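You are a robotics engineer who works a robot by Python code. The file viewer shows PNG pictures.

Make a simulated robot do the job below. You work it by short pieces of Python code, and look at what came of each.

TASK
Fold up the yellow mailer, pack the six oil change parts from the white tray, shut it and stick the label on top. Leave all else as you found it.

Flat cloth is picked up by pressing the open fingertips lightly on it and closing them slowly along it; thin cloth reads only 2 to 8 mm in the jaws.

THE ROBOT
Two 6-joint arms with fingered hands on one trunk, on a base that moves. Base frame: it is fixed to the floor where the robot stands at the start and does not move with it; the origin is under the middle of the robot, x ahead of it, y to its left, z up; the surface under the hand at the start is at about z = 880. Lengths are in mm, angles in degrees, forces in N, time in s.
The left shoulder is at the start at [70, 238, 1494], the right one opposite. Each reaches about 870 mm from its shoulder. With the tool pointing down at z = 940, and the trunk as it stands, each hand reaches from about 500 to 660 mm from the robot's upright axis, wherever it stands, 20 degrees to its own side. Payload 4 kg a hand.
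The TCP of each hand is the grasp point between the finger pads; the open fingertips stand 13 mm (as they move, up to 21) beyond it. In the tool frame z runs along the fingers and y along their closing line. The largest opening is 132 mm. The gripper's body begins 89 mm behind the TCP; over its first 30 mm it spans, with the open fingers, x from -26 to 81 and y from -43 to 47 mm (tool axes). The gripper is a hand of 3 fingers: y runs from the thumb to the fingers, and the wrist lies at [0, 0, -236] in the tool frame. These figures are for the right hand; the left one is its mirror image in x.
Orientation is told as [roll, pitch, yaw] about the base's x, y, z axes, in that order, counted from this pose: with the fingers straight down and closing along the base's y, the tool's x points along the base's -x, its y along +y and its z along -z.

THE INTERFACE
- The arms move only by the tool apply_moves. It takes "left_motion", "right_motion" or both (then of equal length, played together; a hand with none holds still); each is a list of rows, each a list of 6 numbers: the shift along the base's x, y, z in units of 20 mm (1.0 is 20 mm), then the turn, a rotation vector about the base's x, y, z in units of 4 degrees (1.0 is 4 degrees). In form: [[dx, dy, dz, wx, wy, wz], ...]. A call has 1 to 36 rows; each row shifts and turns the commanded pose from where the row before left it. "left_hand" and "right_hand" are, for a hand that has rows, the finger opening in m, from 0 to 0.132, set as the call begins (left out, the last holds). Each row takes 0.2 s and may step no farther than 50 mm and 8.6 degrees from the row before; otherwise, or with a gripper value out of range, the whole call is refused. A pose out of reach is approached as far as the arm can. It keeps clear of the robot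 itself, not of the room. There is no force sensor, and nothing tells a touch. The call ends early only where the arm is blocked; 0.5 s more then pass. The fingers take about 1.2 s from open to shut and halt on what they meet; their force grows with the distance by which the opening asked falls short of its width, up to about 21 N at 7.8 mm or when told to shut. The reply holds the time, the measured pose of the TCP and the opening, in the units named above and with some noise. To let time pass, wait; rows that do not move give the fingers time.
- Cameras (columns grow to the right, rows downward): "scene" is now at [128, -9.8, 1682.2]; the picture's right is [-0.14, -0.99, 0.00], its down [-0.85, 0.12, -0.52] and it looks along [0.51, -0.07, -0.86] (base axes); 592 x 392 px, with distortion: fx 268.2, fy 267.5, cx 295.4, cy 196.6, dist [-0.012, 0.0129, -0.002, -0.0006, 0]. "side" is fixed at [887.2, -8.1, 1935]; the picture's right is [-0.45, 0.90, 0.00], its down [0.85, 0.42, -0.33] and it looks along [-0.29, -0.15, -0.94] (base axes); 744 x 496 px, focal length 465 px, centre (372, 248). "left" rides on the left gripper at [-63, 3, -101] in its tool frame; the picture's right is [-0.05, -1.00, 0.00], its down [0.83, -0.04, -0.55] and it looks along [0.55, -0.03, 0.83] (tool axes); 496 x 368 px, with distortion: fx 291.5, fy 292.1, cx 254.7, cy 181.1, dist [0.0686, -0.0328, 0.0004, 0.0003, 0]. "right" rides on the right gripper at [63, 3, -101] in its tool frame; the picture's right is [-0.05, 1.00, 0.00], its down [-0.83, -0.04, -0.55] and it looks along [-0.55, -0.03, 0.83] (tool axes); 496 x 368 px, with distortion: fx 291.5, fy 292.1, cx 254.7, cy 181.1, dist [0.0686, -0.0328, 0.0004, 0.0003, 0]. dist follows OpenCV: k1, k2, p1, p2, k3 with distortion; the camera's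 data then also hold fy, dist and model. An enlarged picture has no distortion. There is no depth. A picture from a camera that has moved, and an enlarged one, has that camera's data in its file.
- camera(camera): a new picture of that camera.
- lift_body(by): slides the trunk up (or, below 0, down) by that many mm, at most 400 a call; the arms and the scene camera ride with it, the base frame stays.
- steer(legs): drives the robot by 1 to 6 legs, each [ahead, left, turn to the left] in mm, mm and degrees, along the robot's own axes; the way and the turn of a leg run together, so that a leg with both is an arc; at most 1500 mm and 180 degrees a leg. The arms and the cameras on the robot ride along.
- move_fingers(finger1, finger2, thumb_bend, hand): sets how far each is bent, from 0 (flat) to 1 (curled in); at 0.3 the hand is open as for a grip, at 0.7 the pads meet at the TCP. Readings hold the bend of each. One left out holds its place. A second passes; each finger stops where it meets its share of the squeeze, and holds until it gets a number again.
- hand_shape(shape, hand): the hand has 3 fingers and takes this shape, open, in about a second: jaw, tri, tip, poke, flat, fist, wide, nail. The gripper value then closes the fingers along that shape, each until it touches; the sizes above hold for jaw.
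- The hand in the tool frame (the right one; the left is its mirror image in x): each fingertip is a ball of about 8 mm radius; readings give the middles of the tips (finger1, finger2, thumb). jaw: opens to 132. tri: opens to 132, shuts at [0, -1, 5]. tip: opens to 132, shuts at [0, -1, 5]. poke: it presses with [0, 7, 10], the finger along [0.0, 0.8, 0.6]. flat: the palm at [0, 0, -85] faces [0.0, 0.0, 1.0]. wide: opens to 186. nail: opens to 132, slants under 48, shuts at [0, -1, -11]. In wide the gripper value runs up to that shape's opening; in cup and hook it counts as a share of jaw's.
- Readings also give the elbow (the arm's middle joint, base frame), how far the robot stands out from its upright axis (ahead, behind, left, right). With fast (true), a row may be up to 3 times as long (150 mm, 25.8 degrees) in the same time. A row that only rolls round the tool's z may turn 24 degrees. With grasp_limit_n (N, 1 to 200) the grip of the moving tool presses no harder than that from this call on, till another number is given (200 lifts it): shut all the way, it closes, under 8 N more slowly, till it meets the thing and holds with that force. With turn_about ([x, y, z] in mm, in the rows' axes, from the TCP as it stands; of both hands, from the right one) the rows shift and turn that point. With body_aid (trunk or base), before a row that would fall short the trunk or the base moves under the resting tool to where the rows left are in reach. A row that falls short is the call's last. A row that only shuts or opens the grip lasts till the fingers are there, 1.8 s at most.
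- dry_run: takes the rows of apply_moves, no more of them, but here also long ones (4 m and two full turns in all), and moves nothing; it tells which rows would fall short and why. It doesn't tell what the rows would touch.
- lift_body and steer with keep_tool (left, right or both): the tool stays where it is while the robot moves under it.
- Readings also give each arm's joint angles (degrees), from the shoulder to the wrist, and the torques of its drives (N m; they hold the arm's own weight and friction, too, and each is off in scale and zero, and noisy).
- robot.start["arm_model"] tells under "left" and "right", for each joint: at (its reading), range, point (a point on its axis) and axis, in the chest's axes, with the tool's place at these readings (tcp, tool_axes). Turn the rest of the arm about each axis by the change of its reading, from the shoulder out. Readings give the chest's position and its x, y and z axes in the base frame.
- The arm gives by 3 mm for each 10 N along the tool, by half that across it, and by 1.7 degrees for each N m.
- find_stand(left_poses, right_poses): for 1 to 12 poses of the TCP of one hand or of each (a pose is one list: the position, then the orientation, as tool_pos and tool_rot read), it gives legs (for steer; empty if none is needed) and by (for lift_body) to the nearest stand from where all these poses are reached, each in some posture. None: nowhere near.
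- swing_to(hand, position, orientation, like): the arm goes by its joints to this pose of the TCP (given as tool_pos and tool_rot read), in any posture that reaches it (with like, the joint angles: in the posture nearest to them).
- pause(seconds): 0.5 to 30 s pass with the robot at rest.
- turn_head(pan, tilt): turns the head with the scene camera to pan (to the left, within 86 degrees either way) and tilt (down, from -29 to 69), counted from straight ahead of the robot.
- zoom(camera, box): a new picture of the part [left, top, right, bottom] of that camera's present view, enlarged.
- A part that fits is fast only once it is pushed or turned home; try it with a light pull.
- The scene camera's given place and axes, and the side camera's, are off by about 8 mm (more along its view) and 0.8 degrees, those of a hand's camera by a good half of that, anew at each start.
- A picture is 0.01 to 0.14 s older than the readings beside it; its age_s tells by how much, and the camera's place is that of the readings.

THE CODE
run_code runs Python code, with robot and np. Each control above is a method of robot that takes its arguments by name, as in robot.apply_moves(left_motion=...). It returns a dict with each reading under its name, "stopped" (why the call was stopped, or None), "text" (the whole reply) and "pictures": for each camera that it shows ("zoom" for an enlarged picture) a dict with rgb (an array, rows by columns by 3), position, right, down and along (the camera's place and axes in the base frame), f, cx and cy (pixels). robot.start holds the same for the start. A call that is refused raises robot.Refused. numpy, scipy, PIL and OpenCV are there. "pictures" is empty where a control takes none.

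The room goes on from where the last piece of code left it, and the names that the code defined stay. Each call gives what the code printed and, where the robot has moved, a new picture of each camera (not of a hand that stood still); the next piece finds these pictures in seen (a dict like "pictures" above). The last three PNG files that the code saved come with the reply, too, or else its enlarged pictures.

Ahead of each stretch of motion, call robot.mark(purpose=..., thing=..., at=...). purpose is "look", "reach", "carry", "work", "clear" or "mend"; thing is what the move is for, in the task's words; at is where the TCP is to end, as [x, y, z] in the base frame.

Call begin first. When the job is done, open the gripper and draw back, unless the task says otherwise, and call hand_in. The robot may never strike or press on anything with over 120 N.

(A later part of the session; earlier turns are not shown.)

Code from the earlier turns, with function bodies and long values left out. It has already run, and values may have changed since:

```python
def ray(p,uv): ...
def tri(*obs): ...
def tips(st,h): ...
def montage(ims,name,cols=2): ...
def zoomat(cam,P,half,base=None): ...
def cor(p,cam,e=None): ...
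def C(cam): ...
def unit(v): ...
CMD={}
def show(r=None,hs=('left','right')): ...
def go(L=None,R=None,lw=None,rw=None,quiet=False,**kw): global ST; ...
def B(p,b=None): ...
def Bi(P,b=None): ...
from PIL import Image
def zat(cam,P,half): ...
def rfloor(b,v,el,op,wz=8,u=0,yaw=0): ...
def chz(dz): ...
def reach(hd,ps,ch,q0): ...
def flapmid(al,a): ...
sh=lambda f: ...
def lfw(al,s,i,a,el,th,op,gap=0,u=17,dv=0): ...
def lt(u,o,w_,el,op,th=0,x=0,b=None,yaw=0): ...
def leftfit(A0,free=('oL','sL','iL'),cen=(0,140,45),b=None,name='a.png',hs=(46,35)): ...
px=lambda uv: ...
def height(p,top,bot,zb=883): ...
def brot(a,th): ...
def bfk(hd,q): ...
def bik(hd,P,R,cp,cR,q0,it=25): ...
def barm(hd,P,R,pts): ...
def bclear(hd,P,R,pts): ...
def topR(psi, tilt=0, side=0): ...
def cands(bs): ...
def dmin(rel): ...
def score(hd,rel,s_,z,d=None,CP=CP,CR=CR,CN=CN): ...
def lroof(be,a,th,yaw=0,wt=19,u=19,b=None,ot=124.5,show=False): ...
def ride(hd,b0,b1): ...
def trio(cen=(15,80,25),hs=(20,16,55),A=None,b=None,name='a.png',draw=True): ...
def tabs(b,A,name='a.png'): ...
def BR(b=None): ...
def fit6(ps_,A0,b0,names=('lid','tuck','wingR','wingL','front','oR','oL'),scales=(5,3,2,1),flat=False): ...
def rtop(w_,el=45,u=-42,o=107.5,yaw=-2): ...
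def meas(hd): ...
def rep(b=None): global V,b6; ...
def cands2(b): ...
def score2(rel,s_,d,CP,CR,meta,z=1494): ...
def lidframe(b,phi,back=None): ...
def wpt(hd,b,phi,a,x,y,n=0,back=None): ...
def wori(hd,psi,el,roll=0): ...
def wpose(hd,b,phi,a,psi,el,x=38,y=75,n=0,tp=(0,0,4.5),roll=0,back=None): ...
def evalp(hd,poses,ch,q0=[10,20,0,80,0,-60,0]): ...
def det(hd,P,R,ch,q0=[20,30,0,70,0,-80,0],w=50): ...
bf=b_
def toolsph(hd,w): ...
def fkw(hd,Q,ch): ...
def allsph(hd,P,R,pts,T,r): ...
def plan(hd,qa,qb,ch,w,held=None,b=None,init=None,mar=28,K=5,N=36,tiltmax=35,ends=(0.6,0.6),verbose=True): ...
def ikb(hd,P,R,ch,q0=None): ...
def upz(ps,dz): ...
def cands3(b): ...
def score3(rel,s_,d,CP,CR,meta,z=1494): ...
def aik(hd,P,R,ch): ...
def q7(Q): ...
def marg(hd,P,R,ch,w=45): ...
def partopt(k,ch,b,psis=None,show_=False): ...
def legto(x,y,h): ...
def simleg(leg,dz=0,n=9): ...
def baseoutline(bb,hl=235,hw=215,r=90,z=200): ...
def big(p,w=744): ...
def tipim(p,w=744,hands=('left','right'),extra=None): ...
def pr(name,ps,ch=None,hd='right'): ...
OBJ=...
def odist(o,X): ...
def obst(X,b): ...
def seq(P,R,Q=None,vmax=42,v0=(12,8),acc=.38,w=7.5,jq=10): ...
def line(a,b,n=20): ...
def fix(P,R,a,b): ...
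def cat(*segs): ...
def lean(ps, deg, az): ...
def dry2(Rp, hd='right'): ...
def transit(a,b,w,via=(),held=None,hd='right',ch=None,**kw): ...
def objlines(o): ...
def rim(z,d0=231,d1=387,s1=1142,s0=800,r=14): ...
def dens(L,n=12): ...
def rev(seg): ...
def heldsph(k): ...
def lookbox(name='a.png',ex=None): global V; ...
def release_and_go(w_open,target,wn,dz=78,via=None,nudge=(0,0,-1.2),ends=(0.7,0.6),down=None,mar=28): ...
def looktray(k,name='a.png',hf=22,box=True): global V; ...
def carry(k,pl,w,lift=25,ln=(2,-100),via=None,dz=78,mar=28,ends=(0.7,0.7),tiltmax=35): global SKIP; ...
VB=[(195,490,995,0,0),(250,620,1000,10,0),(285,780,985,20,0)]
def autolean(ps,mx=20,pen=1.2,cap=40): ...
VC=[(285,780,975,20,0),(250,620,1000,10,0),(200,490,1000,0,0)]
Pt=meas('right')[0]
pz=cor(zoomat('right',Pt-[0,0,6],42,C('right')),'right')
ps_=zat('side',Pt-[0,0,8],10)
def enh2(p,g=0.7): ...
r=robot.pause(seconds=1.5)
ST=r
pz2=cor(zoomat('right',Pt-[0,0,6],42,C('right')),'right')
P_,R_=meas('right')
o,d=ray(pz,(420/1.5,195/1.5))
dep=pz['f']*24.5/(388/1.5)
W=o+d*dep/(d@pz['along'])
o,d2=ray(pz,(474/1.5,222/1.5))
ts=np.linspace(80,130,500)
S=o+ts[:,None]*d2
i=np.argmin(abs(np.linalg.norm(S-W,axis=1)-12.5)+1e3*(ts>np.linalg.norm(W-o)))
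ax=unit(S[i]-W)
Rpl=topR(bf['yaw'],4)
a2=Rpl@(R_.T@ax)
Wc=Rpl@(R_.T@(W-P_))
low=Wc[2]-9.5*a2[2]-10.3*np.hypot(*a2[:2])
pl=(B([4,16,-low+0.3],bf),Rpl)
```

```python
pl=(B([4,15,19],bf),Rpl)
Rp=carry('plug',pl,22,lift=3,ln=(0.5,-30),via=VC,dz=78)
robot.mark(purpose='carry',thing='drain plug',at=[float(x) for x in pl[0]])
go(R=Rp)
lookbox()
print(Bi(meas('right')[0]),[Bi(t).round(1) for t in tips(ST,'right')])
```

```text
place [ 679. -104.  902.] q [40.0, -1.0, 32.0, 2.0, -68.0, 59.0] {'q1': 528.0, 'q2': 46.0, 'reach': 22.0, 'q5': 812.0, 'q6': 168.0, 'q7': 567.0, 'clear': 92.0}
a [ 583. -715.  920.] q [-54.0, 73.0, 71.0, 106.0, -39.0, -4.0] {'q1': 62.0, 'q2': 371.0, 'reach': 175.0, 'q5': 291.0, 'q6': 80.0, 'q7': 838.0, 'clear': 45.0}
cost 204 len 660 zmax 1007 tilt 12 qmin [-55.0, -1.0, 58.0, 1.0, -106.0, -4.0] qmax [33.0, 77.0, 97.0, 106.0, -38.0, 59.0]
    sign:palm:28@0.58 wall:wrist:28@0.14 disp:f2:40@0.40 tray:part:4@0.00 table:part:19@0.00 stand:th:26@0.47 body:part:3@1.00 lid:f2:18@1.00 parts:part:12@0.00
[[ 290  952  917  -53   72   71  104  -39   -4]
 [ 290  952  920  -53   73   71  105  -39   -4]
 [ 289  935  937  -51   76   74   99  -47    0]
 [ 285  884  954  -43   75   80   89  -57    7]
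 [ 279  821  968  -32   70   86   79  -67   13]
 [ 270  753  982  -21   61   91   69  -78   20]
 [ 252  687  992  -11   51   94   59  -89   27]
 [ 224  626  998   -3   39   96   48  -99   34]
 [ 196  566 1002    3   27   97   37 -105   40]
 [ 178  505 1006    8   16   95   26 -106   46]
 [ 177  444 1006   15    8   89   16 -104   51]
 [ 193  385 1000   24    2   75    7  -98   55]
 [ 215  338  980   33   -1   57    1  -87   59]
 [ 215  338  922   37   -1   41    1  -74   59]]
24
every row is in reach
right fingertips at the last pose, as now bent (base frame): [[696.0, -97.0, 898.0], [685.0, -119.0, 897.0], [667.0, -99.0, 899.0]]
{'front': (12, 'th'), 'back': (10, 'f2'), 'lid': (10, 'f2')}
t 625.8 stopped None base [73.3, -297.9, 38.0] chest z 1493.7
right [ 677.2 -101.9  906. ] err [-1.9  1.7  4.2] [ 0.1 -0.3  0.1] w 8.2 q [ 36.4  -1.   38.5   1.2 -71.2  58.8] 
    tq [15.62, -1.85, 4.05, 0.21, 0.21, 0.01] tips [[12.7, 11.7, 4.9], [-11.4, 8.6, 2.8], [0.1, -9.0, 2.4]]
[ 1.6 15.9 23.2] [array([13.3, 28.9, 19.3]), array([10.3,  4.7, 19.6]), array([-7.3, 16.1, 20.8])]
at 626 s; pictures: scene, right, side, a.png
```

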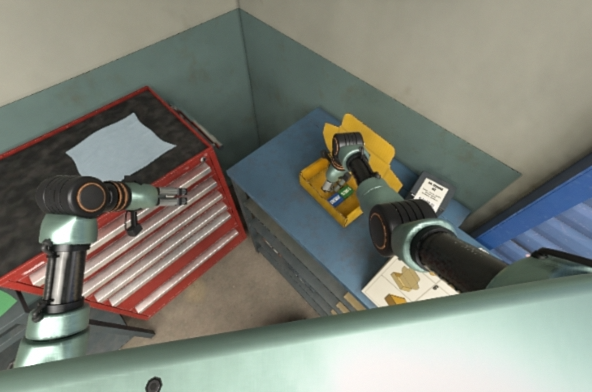

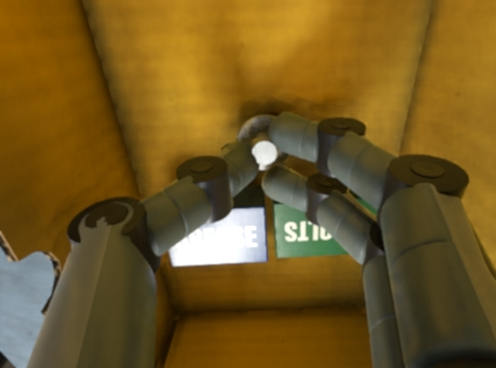

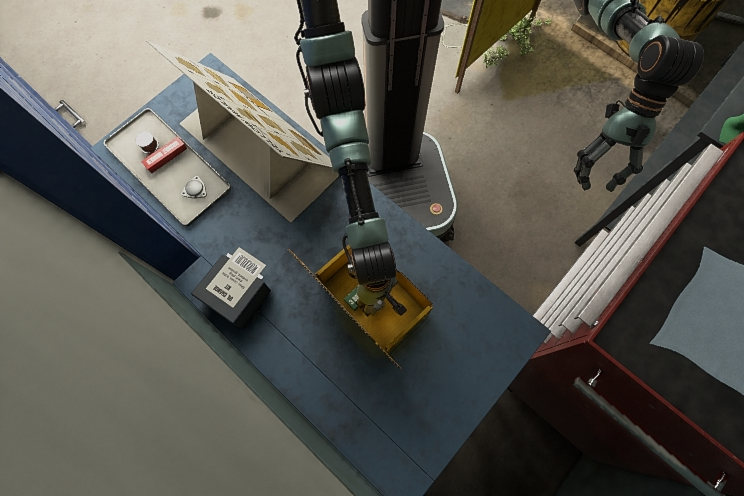

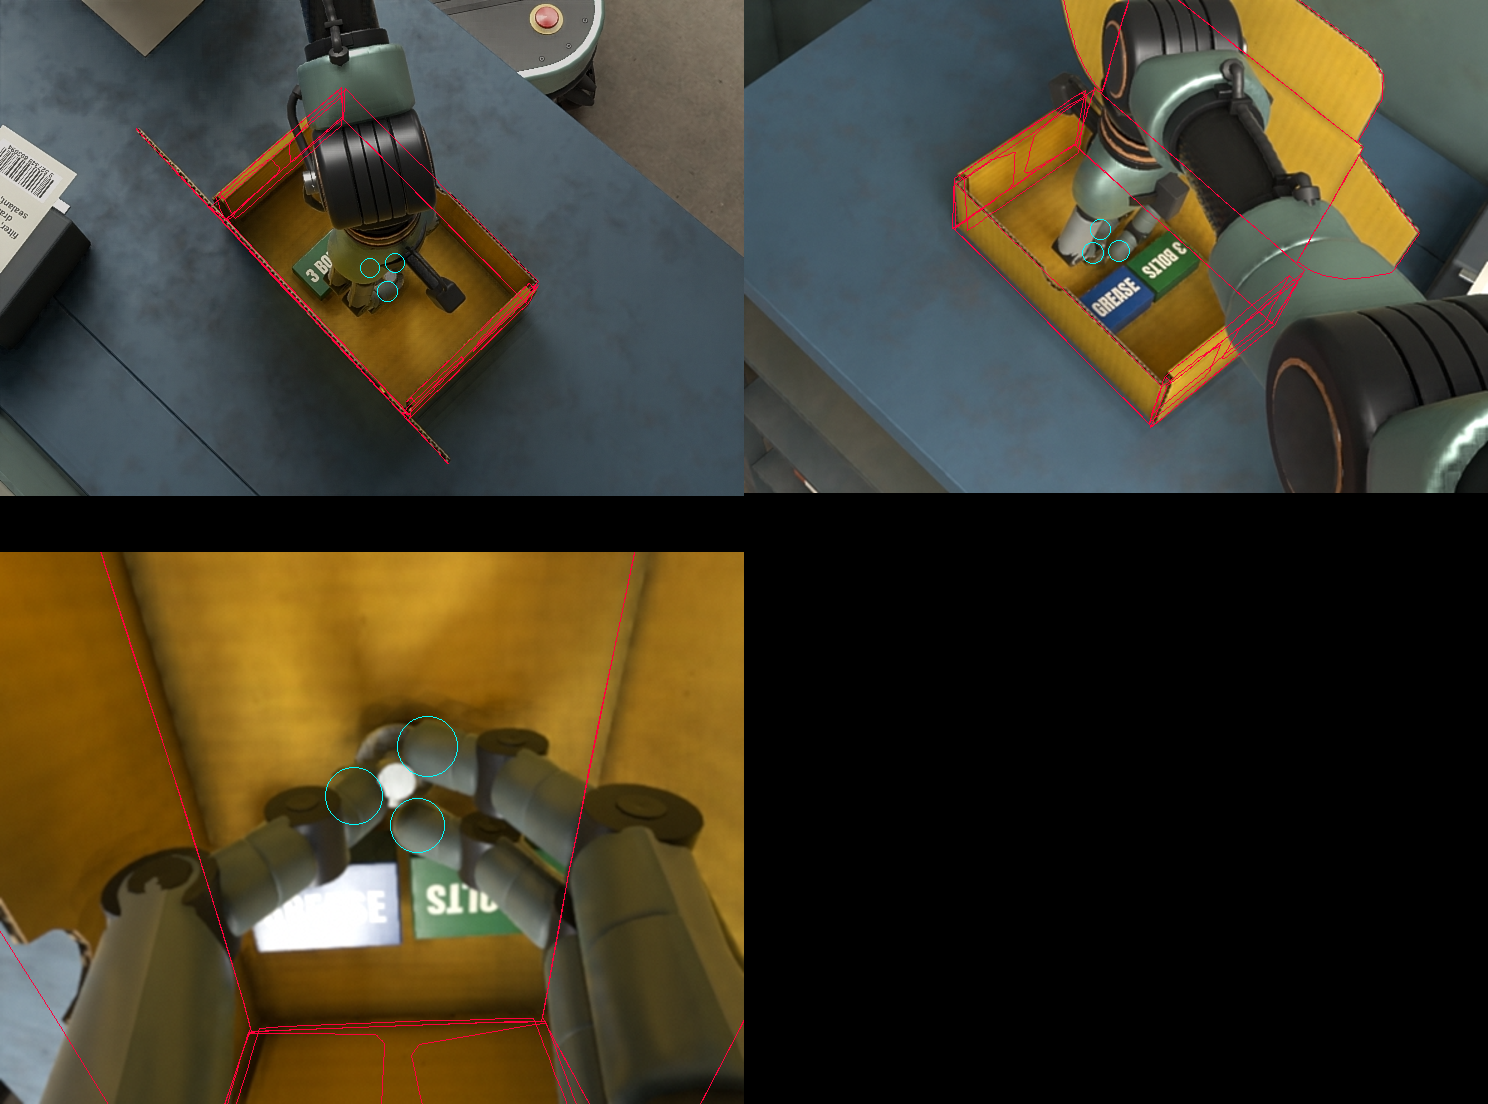

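```python
OBJ['plug']['c']=B([3,19,0]);SKIP=set()
for tl in(12,15,18):
    for psi in(-20,-40): pr(f'pick {psi} {tl}',(np.array([565.2,-817,906]),topR(psi,tl)))
    pr(f'place {tl}',(B([4,57,24]),topR(bf['yaw'],tl)))
pk=(np.array([565.2,-817,906]),topR(-25,15))
pre=upz(pk,24);pre=lean(pre,*autolean(pre,6));hv=upz(pk,50);hv=lean(hv,*autolean(hv));pr('pre',pre);pr('hv',hv)
Rp=release_and_go(58,hv,58,via=VB+[(295,940,965,25,10)],nudge=(1,0,1),down=pre);dry2(Rp)
```

```text
pick -20 12 [ 565. -817.  906.] q [-44.0, 61.0, 42.0, 130.0, -47.0, -24.0] {'q1': 110.0, 'q2': 353.0, 'reach': 46.0, 'q5': 168.0, 'q6': 106.0, 'q7': 739.0, 'clear': 45.0}
pick -40 12 [ 565. -817.  906.] q [-52.0, 62.0, 49.0, 138.0, -38.0, -6.0] {'q1': 72.0, 'q2': 361.0, 'reach': 71.0, 'q5': 132.0, 'q6': 78.0, 'q7': 832.0, 'clear': 37.0}
place 12 [694. -64. 907.] q [44.0, -1.0, 24.0, 6.0, -58.0, 57.0] {'q1': 549.0, 'q2': 44.0, 'reach': 9.0, 'q5': 790.0, 'q6': 138.0, 'q7': 577.0, 'clear': 94.0}
pick -20 15 [ 565. -817.  906.] q [-40.0, 59.0, 36.0, 132.0, -52.0, -29.0] {'q1': 130.0, 'q2': 345.0, 'reach': 31.0, 'q5': 159.0, 'q6': 119.0, 'q7': 713.0, 'clear': 42.0}
pick -40 15 [ 565. -817.  906.] q [-50.0, 61.0, 47.0, 142.0, -40.0, -11.0] {'q1': 78.0, 'q2': 354.0, 'reach': 62.0, 'q5': 108.0, 'q6': 84.0, 'q7': 803.0, 'clear': 35.0}
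place 15 [694. -64. 907.] q [39.0, -1.0, 33.0, 8.0, -59.0, 56.0] {'q1': 525.0, 'q2': 47.0, 'reach': 23.0, 'q5': 778.0, 'q6': 140.0, 'q7': 582.0, 'clear': 91.0}
pick -20 18 [ 565. -817.  906.] q [-34.0, 57.0, 28.0, 132.0, -57.0, -35.0] {'q1': 158.0, 'q2': 336.0, 'reach': 15.0, 'q5': 159.0, 'q6': 136.0, 'q7': 687.0, 'clear': 37.0}
pick -40 18 [ 565. -817.  906.] q [-49.0, 59.0, 43.0, 146.0, -43.0, -17.0] {'q1': 87.0, 'q2': 347.0, 'reach': 51.0, 'q5': 90.0, 'q6': 92.0, 'q7': 776.0, 'clear': 33.0}
place 18 [694. -64. 907.] q [36.0, -0.0, 38.0, 11.0, -58.0, 54.0] {'q1': 508.0, 'q2': 49.0, 'reach': 36.0, 'q5': 766.0, 'q6': 139.0, 'q7': 589.0, 'clear': 80.0}
lean (0, 0) 55.0
lean (np.float64(6.0), -90) 40.0
pre [ 565. -817.  930.] q [-55.0, 65.0, 48.0, 147.0, -44.0, -26.0] {'q1': 55.0, 'q2': 375.0, 'reach': 66.0, 'q5': 84.0, 'q6': 97.0, 'q7': 732.0, 'clear': 60.0}
hv [ 565. -817.  956.] q [-57.0, 66.0, 43.0, 156.0, -53.0, -31.0] {'q1': 47.0, 'q2': 382.0, 'reach': 52.0, 'q5': 40.0, 'q6': 124.0, 'q7': 703.0, 'clear': 58.0}
cost 301 len 768 zmax 1019 tilt 23 qmin [-56.0, -1.0, 42.0, 1.0, -102.0, -31.0] qmax [33.0, 75.0, 97.0, 154.0, -46.0, 59.0]
    sign:palm:28@0.34 wall:wrist:28@0.82 disp:f2tip:26@0.58 tray:f2tip:35@0.84 stand:thtip:27@0.50 body:f2tip:13@0.00 lid:f2:13@0.00 parts:f2tip:27@0.98
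[[ 216  338  903   40   -1   32    2  -68   59]
 [ 216  338  960   34   -1   52    1  -83   59]
 [ 197  375  997   26    3   71   11  -96   55]
 [ 173  442 1010   14   11   89   26 -102   49]
 [ 169  507 1016    5   23   97   43 -101   42]
 [ 194  567 1018   -1   38   96   60  -94   35]
 [ 232  623 1018   -9   51   93   74  -83   26]
 [ 261  679 1006  -19   63   90   86  -69   16]
 [ 272  738  986  -32   71   86   99  -57    6]
 [ 275  807  964  -44   75   79  116  -49   -4]
 [ 285  889  951  -53   76   70  132  -46  -14]
 [ 297  971  952  -57   73   57  146  -49  -23]
 [ 300 1055  956  -57   66   43  156  -53  -31]
 [ 300 1055  937  -56   66   47  150  -47  -27]]
27
every row is in reach
right fingertips at the last pose, as now bent (base frame): [[580.0, -810.0, 928.0], [567.0, -831.0, 924.0], [556.0, -813.0, 928.0]]
at 626 s; pictures: scene, side
```

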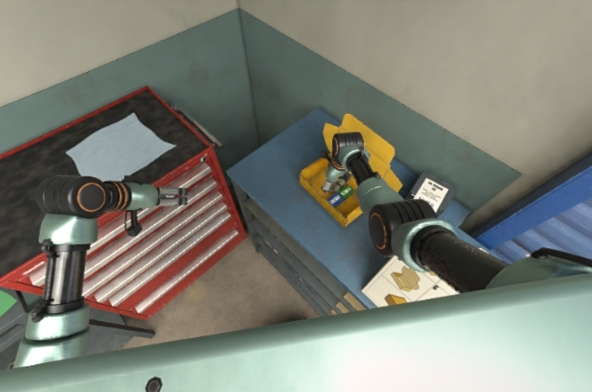

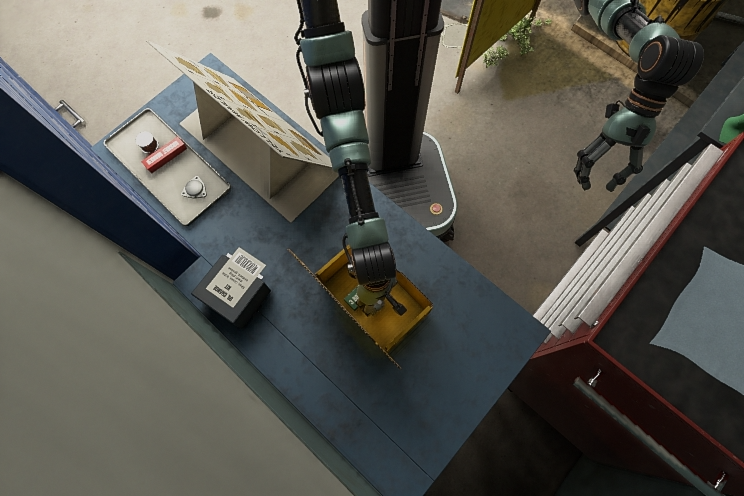

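```python
pk=(np.array([565.2,-816.3,905.5]),topR(-25,15))
Rp=release_and_go(58,hv,58,via=VB+[(295,940,965,25,10)],nudge=(1,0,1.5),down=pk)
robot.mark(purpose='reach',thing='oil filter',at=[float(x) for x in pk[0]])
go(R=Rp,rw=58)
looktray('filter',hf=22)
```

```text
cost 301 len 768 zmax 1019 tilt 23 qmin [-56.0, -1.0, 42.0, 1.0, -103.0, -31.0] qmax [33.0, 75.0, 97.0, 154.0, -46.0, 59.0]
    sign:palm:28@0.34 wall:wrist:28@0.83 disp:f2tip:26@0.58 tray:f2tip:35@0.85 stand:thtip:27@0.50 body:f2tip:13@0.00 lid:f2:13@0.00 parts:f2tip:27@0.98
[[ 216  338  903   39   -1   32    2  -68   59]
 [ 216  338  961   34   -1   52    1  -83   59]
 [ 197  375  997   26    3   71   10  -96   55]
 [ 174  442 1010   14   11   89   26 -102   49]
 [ 169  507 1016    5   23   97   43 -101   43]
 [ 193  567 1018   -1   37   97   60  -95   35]
 [ 231  623 1018   -9   51   94   73  -83   26]
 [ 261  679 1007  -19   62   91   85  -70   16]
 [ 272  738  987  -32   71   86   98  -58    7]
 [ 275  807  965  -44   75   80  115  -49   -3]
 [ 284  889  951  -54   76   70  132  -46  -13]
 [ 297  972  952  -57   73   58  146  -49  -23]
 [ 300 1055  956  -57   66   43  156  -53  -31]
 [ 300 1055  919  -47   61   41  140  -50  -26]]
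28
t 631.9 stopped None base [73.3, -297.9, 38.0] chest z 1492.7
right [ 561.5 -816.3  903. ] err [-3.7  0.  -2.5] [-0.   0.2 -0. ] w 57.5 q [-43.5  59.   39.3 135.1 -48.3 -25. ] 
    tq [-4.06, 13.18, -2.36, 0.23, -0.14, -0.04] tips [[12.2, 37.2, 4.8], [-12.2, 35.8, 5.5], [0.0, -37.8, 4.4]]
tips [[335.5, 1048.5, 901.4], [330.4, 1071.3, 894.4], [259.5, 1048.3, 898.9]]
at 632 s; pictures: scene, right, side, a.png
```

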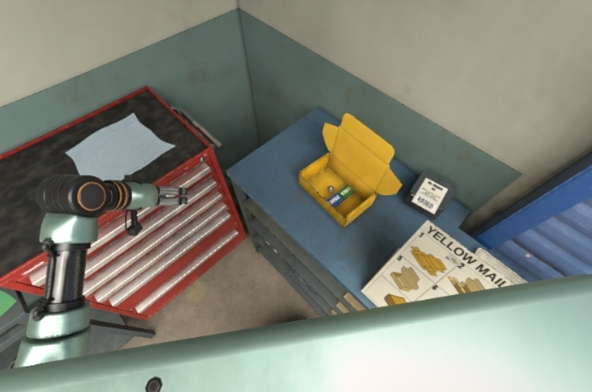

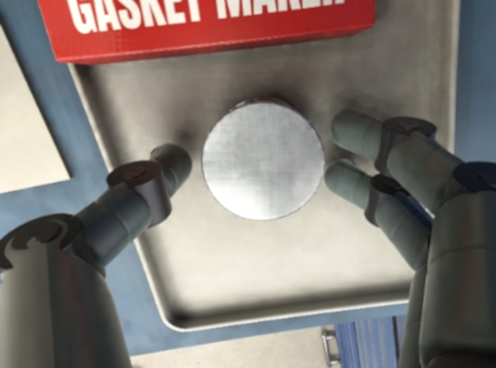

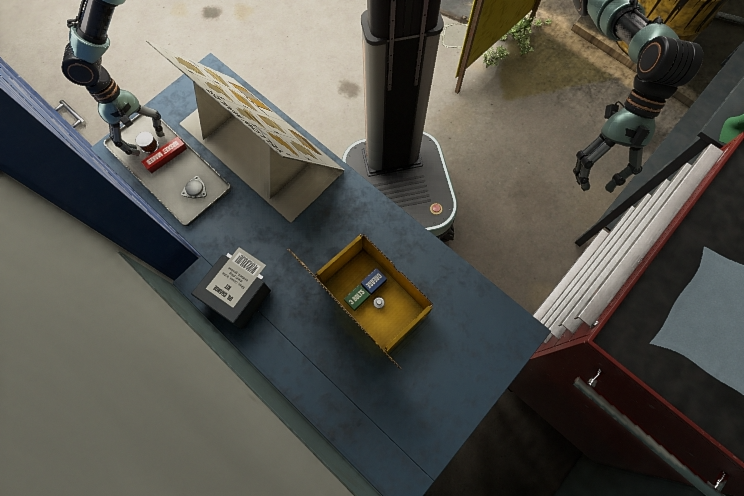

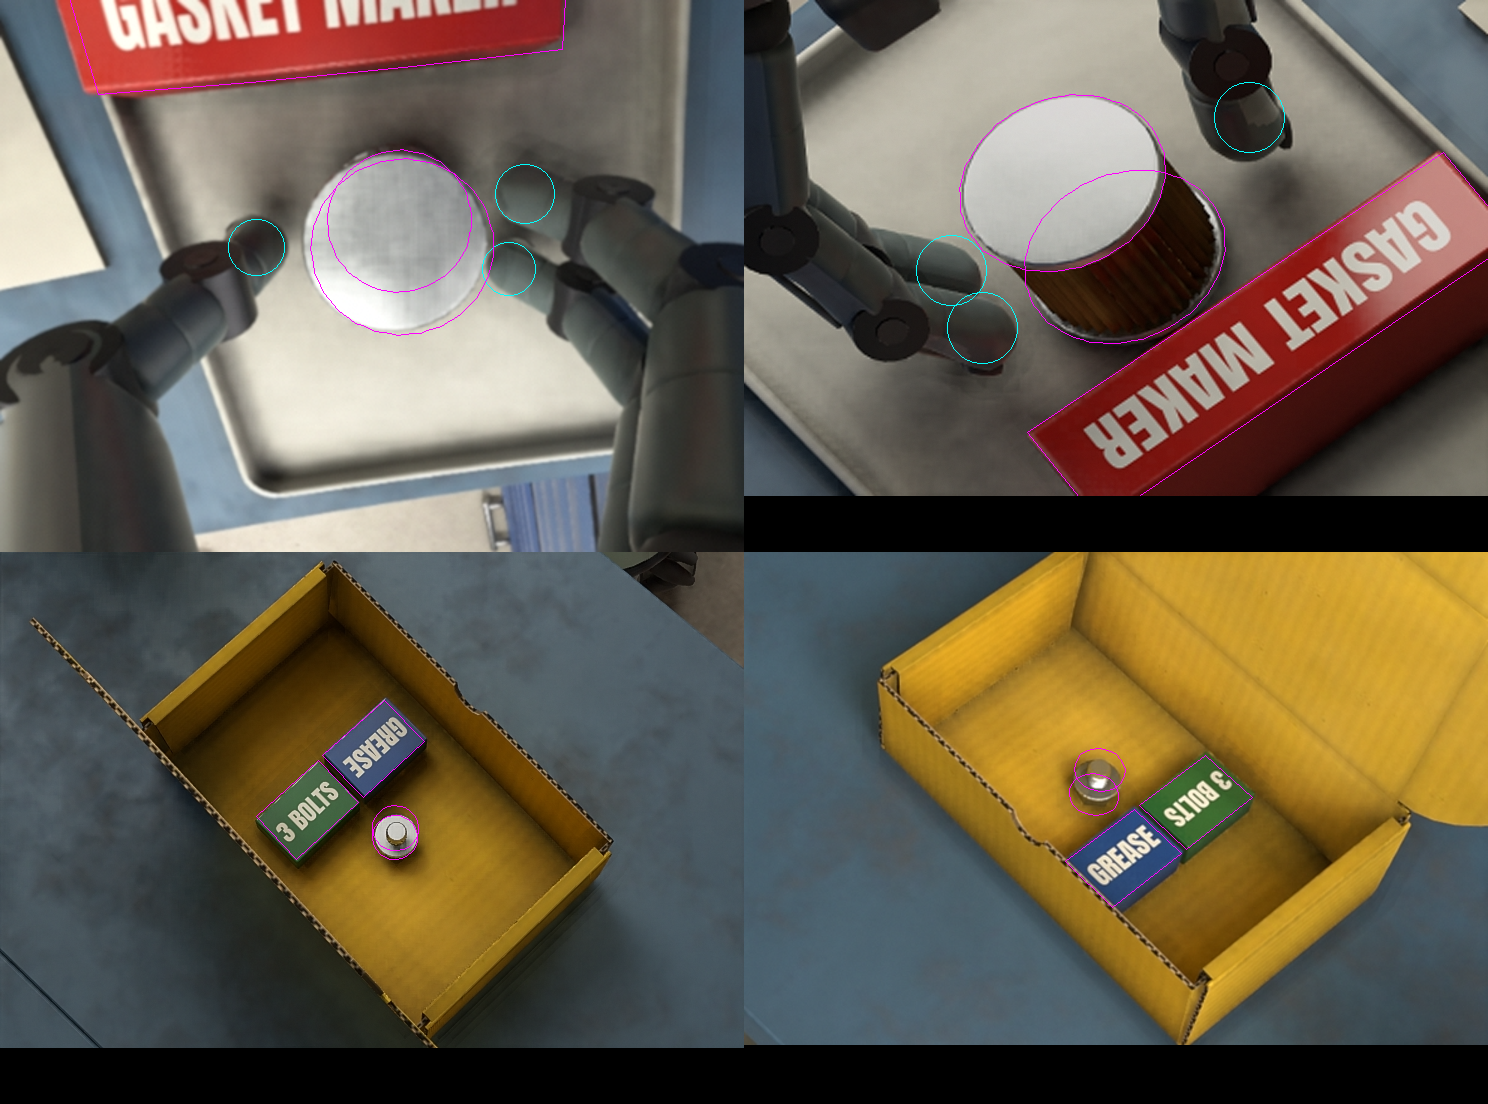

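```python
OBJ['plug']['c']=B([3,21,0])
c=CMD['right'];k=(c[0]+[1,0,3],c[1])
go(R=[k],rw=0,grasp_limit_n=12,quiet=True)
go(R=[k,k,k],rw=0) if ST['right_width']>47 else show(hs=('right',))
looktray('filter',hf=22,box=False)
h=meas('right')[0][2]-883;print(h)
pl=(B([5,58,h-1],bf),topR(bf['yaw'],15))
ln=autolean(upz(CMD['right'],28),8)
Rp=carry('filter',pl,46,lift=28,ln=ln,via=[(295,940,975,25,10)]+VC,dz=80)
```

```text
t 632.6 stopped None base [73.3, -297.9, 38.0] chest z 1492.7
right [ 565.7 -816.7  907.4] err [-0.5 -0.4 -1.1] [-0.1  0.3 -0.1] w 43.3 q [-44.6  59.7  40.3 136.1 -47.9 -24.7] 
    tq [-4.29, 13.36, -2.11, 0.23, -0.01, -0.02] tips [[12.5, 30.6, 5.1], [-12.3, 29.0, 5.4], [0.4, -31.4, 3.9]]
tips [[333.2, 1046.3, 905.5], [327.7, 1069.7, 898.9], [270.0, 1048.2, 903.9]]
24.399999999999977
lean (0, 0) 39.0
place [695. -64. 906.] q [40.0, -1.0, 31.0, 8.0, -58.0, 55.0] {'q1': 529.0, 'q2': 47.0, 'reach': 20.0, 'q5': 778.0, 'q6': 138.0, 'q7': 583.0, 'clear': 92.0}
a [ 566. -816.  936.] q [-58.0, 67.0, 50.0, 151.0, -43.0, -26.0] {'q1': 39.0, 'q2': 384.0, 'reach': 73.0, 'q5': 65.0, 'q6': 94.0, 'q7': 728.0, 'clear': 63.0}
cost 348 len 823 zmax 1023 tilt 29 qmin [-61.0, -1.0, 50.0, 7.0, -95.0, -27.0] qmax [33.0, 76.0, 97.0, 152.0, -43.0, 58.0]
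    sign:palm:26@0.64 wall:wrist:28@0.30 disp:f2tip:30@0.43 tray:part:11@0.00 table:part:26@0.00 stand:th:26@0.50 body:part:-0@1.00 lid:f2:14@1.00 parts:part:23@0.00
[[ 301 1054  908  -44   60   40  136  -48  -25]
 [ 301 1054  929  -54   65   47  146  -45  -25]
 [ 297 1033  960  -60   72   50  150  -51  -22]
 [ 285  967  963  -60   75   58  148  -53  -16]
 [ 270  879  958  -53   76   70  136  -50  -10]
 [ 270  788  969  -42   74   80  115  -50   -3]
 [ 266  705  991  -28   67   88   96  -59    3]
 [ 234  632 1011  -14   55   92   83  -74   11]
 [ 190  563 1021   -4   41   95   70  -87   20]
 [ 163  494 1022    3   26   97   53  -94   29]
 [ 165  425 1018   11   14   92   36  -94   39]
 [ 190  356 1006   22    5   77   21  -90   49]
 [ 219  295  986   33   -1   57    7  -78   58]
 [ 219  295  927   37   -1   41    8  -65   56]]
29
every row is in reach
right fingertips at the last pose, as now bent (base frame): [[724.0, -61.0, 905.0], [715.0, -82.0, 899.0], [668.0, -53.0, 903.0]]
{'front': (11, 'th'), 'back': (6, 'f2'), 'lid': (7, 'f2'), 'iL': (16, 'part')}
at 633 s; pictures: scene, right, side, a.png
```

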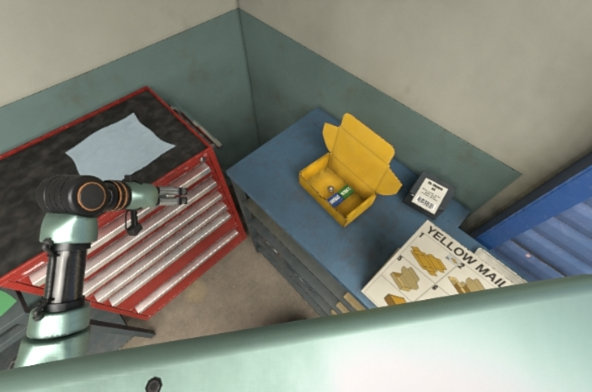

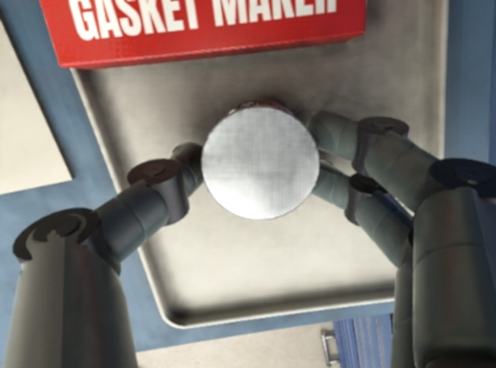

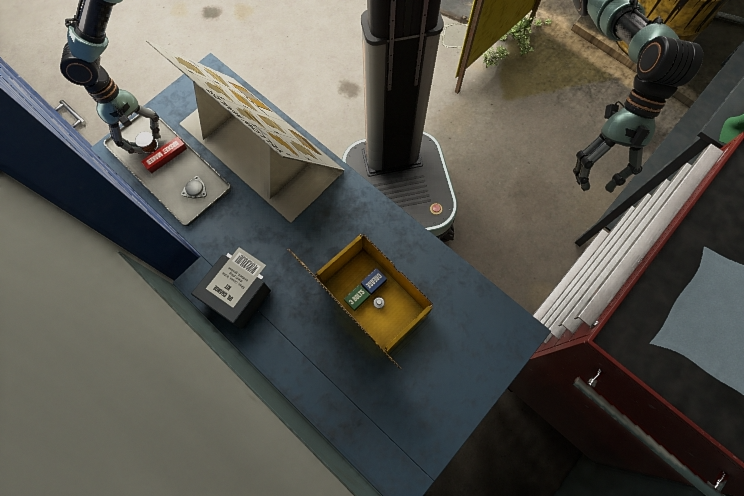

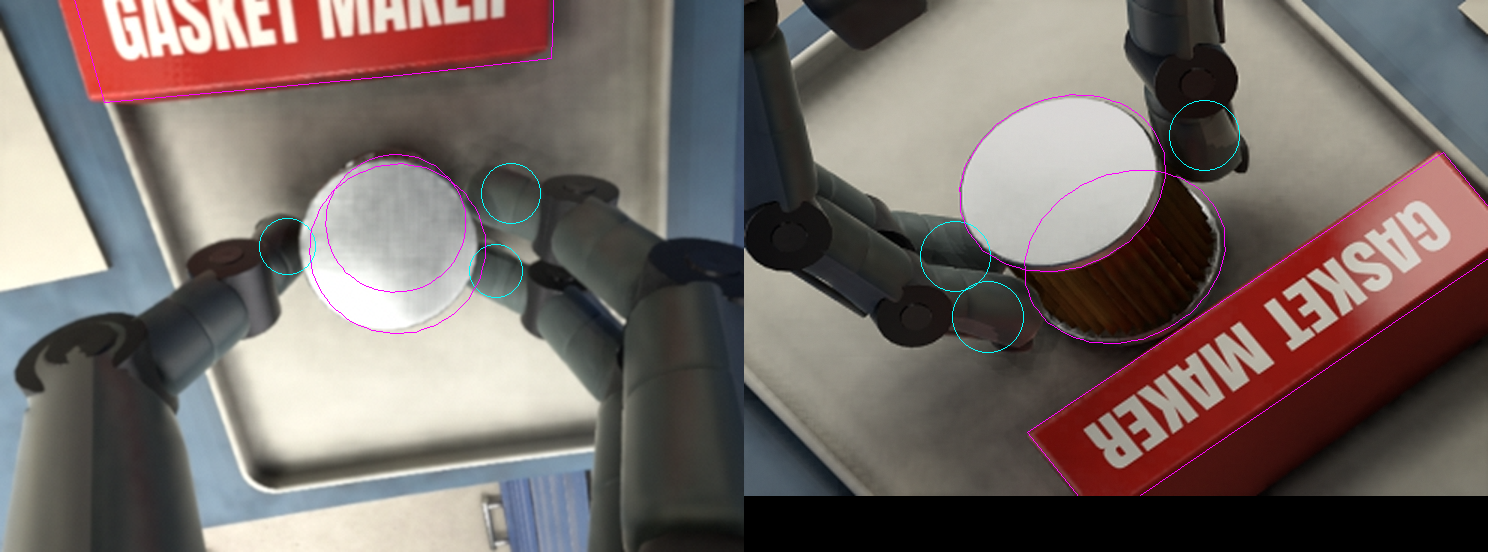

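```python
robot.mark(purpose='carry',thing='oil filter',at=[float(x) for x in pl[0]])
go(R=[CMD['right']]+Rp)
lookbox()
print(Bi(meas('right')[0]),[Bi(t).round(1) for t in tips(ST,'right')])
```

```text
t 639.8 stopped None base [73.3, -297.9, 38.0] chest z 1492.8
right [695.6 -64.  906.4] err [ 0.4 -0.3  0.2] [-0.3 -0.1 -0.2] w 34.6 q [ 37.1  -0.7  36.3   8.  -60.6  56. ] 
    tq [18.03, 0.1, 6.52, 0.17, 0.14, -0.11] tips [[11.9, 25.4, 5.5], [-11.5, 23.2, 5.6], [0.2, -26.2, 4.3]]
[ 5.5 57.8 23.6] [array([30.9, 70.6, 21.4]), array([28.6, 48. , 15.3]), array([-20.7,  59.2,  19.4])]
at 640 s; pictures: scene, right, side, a.png
```

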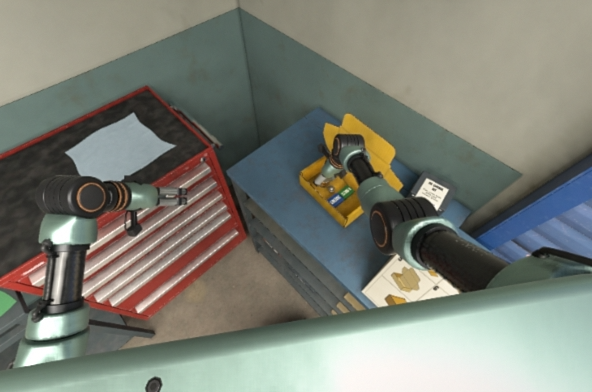

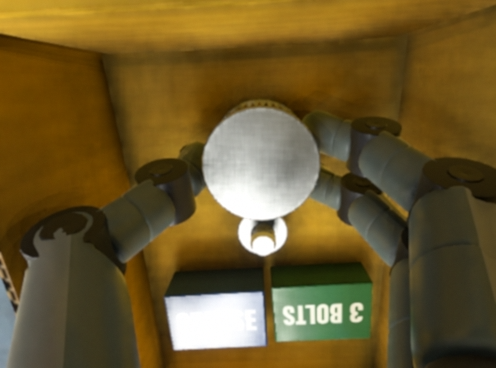

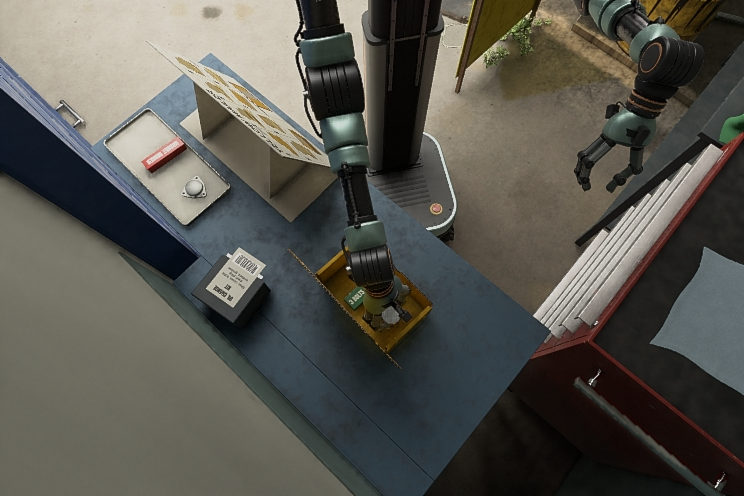

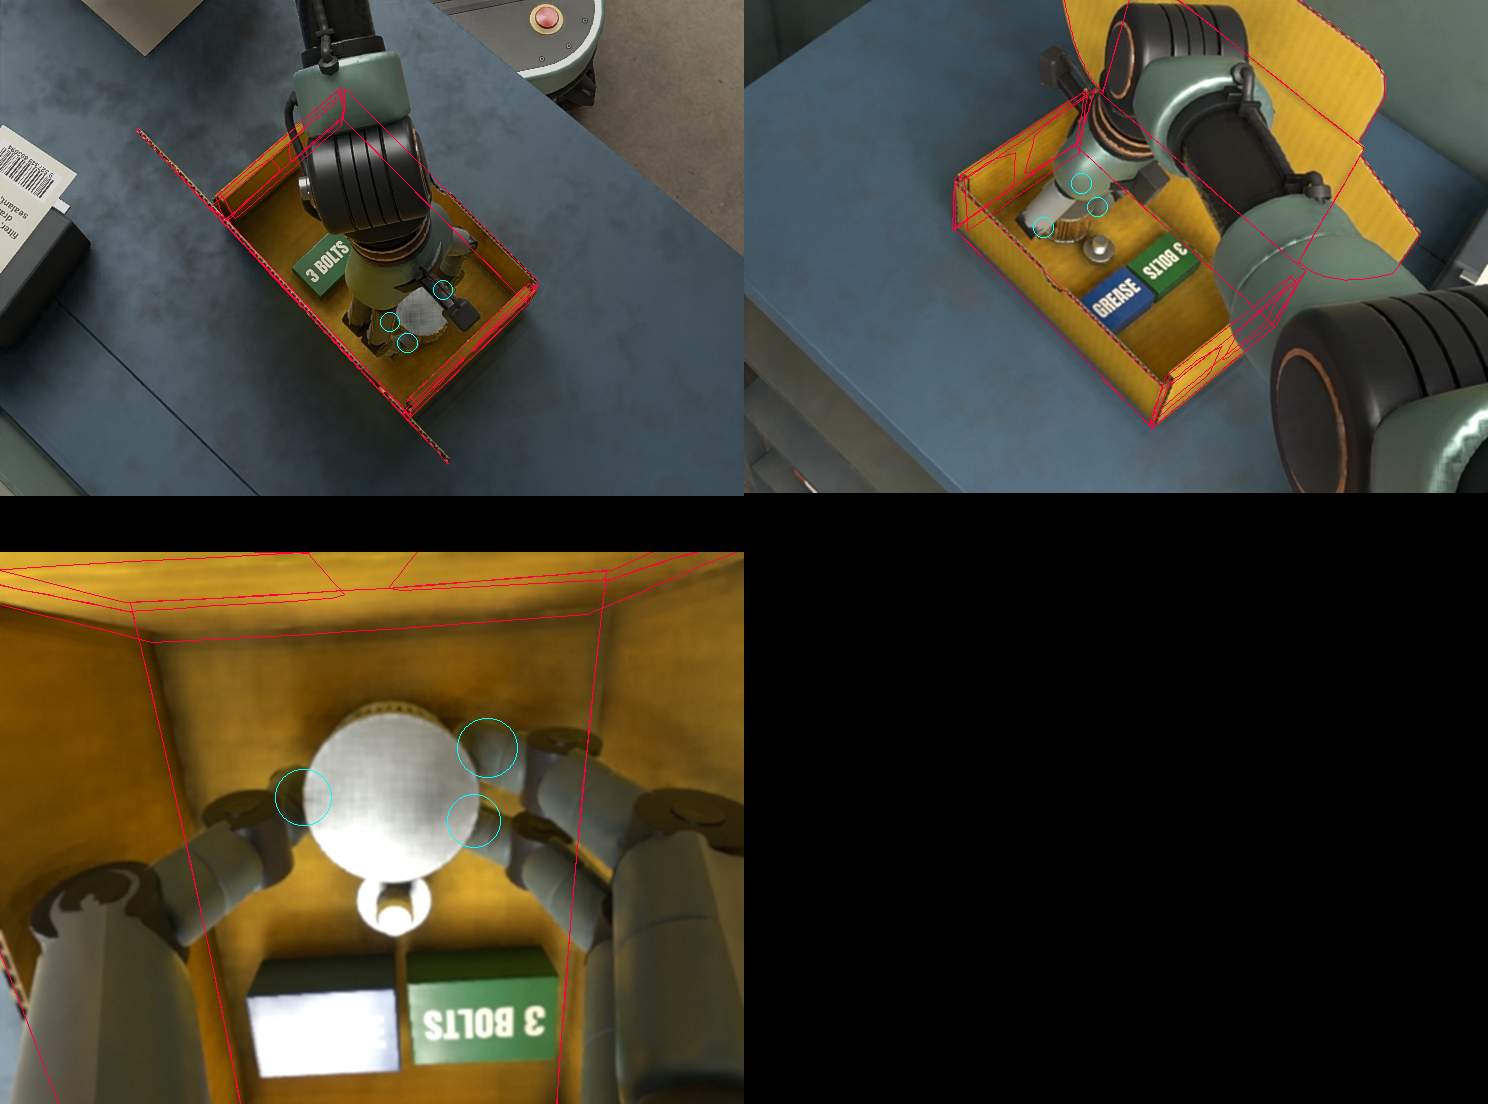

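```python
OBJ['filter']['c']=B([5,58.5,0]);SKIP=set()
pk=(np.array([619.3,-640.4,901.5]),topR(-36.2,0));pr('pk',pk)
pre=upz(pk,20);pre=lean(pre,*autolean(pre,4));hv=upz(pk,48);hv=lean(hv,*autolean(hv));pr('pre',pre);pr('hv',hv)
Rp=release_and_go(56,hv,56,via=VB,nudge=(-2,0,-0.5),down=pre);dry2(Rp)
```

```text
pk [ 619. -640.  902.] q [-36.0, 62.0, 77.0, 71.0, -49.0, 59.0] {'q1': 152.0, 'q2': 359.0, 'reach': 208.0, 'q5': 464.0, 'q6': 112.0, 'q7': 564.0, 'clear': 47.0}
lean (0, 0) 51.0
lean (np.float64(8.0), 60) 39.0
pre [ 619. -640.  922.] q [-42.0, 68.0, 81.0, 76.0, -45.0, 63.0] {'q1': 121.0, 'q2': 392.0, 'reach': 234.0, 'q5': 439.0, 'q6': 100.0, 'q7': 546.0, 'clear': 51.0}
hv [ 619. -640.  950.] q [-42.0, 73.0, 86.0, 72.0, -54.0, 71.0] {'q1': 122.0, 'q2': 369.0, 'reach': 264.0, 'q5': 458.0, 'q6': 127.0, 'q7': 503.0, 'clear': 43.0}
cost 151 len 629 zmax 1020 tilt 16 qmin [-42.0, -1.0, 58.0, 7.0, -101.0, 58.0] qmax [32.0, 74.0, 101.0, 73.0, -54.0, 71.0]
    sign:palm:27@0.53 wall:wrist:43@0.92 disp:f1tip:31@0.72 tray:f1tip:42@1.00 stand:th:28@0.69 body:f2tip:13@0.00 lid:f2:15@0.00 parts:thtip:38@1.00
[[ 217  295  906   39   -1   32    8  -58   56]
 [ 217  295  963   34   -1   52    7  -73   58]
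 [ 206  311 1003   29    0   67    9  -84   60]
 [ 189  354 1017   22    3   79   15  -92   62]
 [ 178  410 1020   15    8   89   22  -98   64]
 [ 174  472 1019    8   16   97   31 -101   66]
 [ 184  533 1016    3   26  100   40 -101   67]
 [ 210  590 1012   -2   37  100   49  -97   68]
 [ 241  647 1007   -8   47   98   57  -91   69]
 [ 266  704  999  -15   57   95   63  -83   70]
 [ 284  762  988  -24   65   93   67  -74   70]
 [ 296  819  973  -33   71   90   71  -65   71]
 [ 304  870  950  -42   73   86   72  -54   71]
 [ 304  870  929  -42   70   83   75  -48   66]]
23
every row is in reach
right fingertips at the last pose, as now bent (base frame): [[645.0, -645.0, 917.0], [630.0, -663.0, 917.0], [597.0, -625.0, 918.0]]
at 640 s; pictures: scene, side
```

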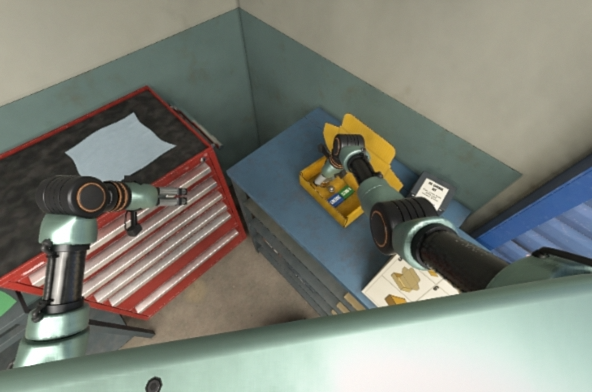

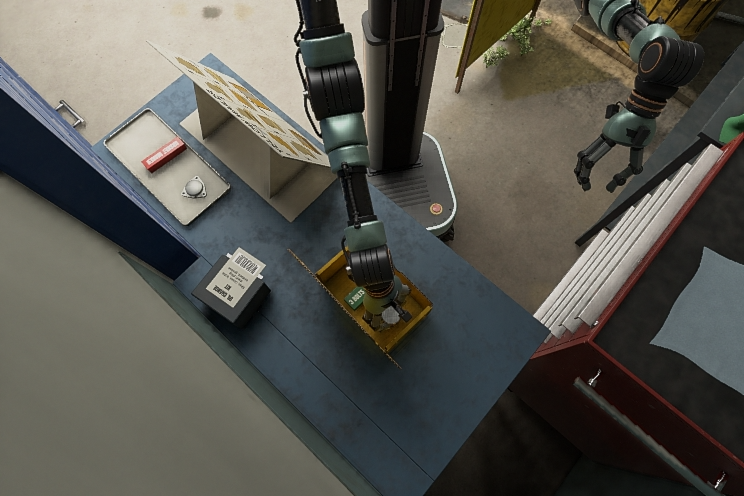

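```python
robot.mark(purpose='reach',thing='filter cover',at=[float(x) for x in pk[0]])
go(R=[CMD['right']]+Rp[1:],rw=56)
looktray('cover',hf=24)
pz=cor(zoomat('right',OBJ['cover']['c']+[0,0,8],95,C('right')),'right');ps_=zat('side',OBJ['cover']['c']+[0,0,8],17)
montage([big(pz),big(ps_)],'b.png');print(pz['rgb'].shape)
```

```text
t 646.4 stopped None base [73.3, -297.9, 38.0] chest z 1491.4
right [ 617.5 -639.9  922.4] err [-1.8  0.5  0.9] [-0.3 -0.2  0. ] w 55.6 q [-44.1  69.8  82.8  76.3 -43.8  64.6] 
    tq [2.04, 11.07, 0.35, 0.05, -0.06, -0.06] tips [[12.0, 34.9, 5.2], [-12.3, 36.3, 4.6], [0.4, -37.3, 4.4]]
tips [[339.1, 871.3, 917.4], [332.0, 894.6, 918.0], [267.4, 857.1, 917.8]]
(369, 496, 3)
at 646 s; pictures: scene, right, side, a.png, b.png
```

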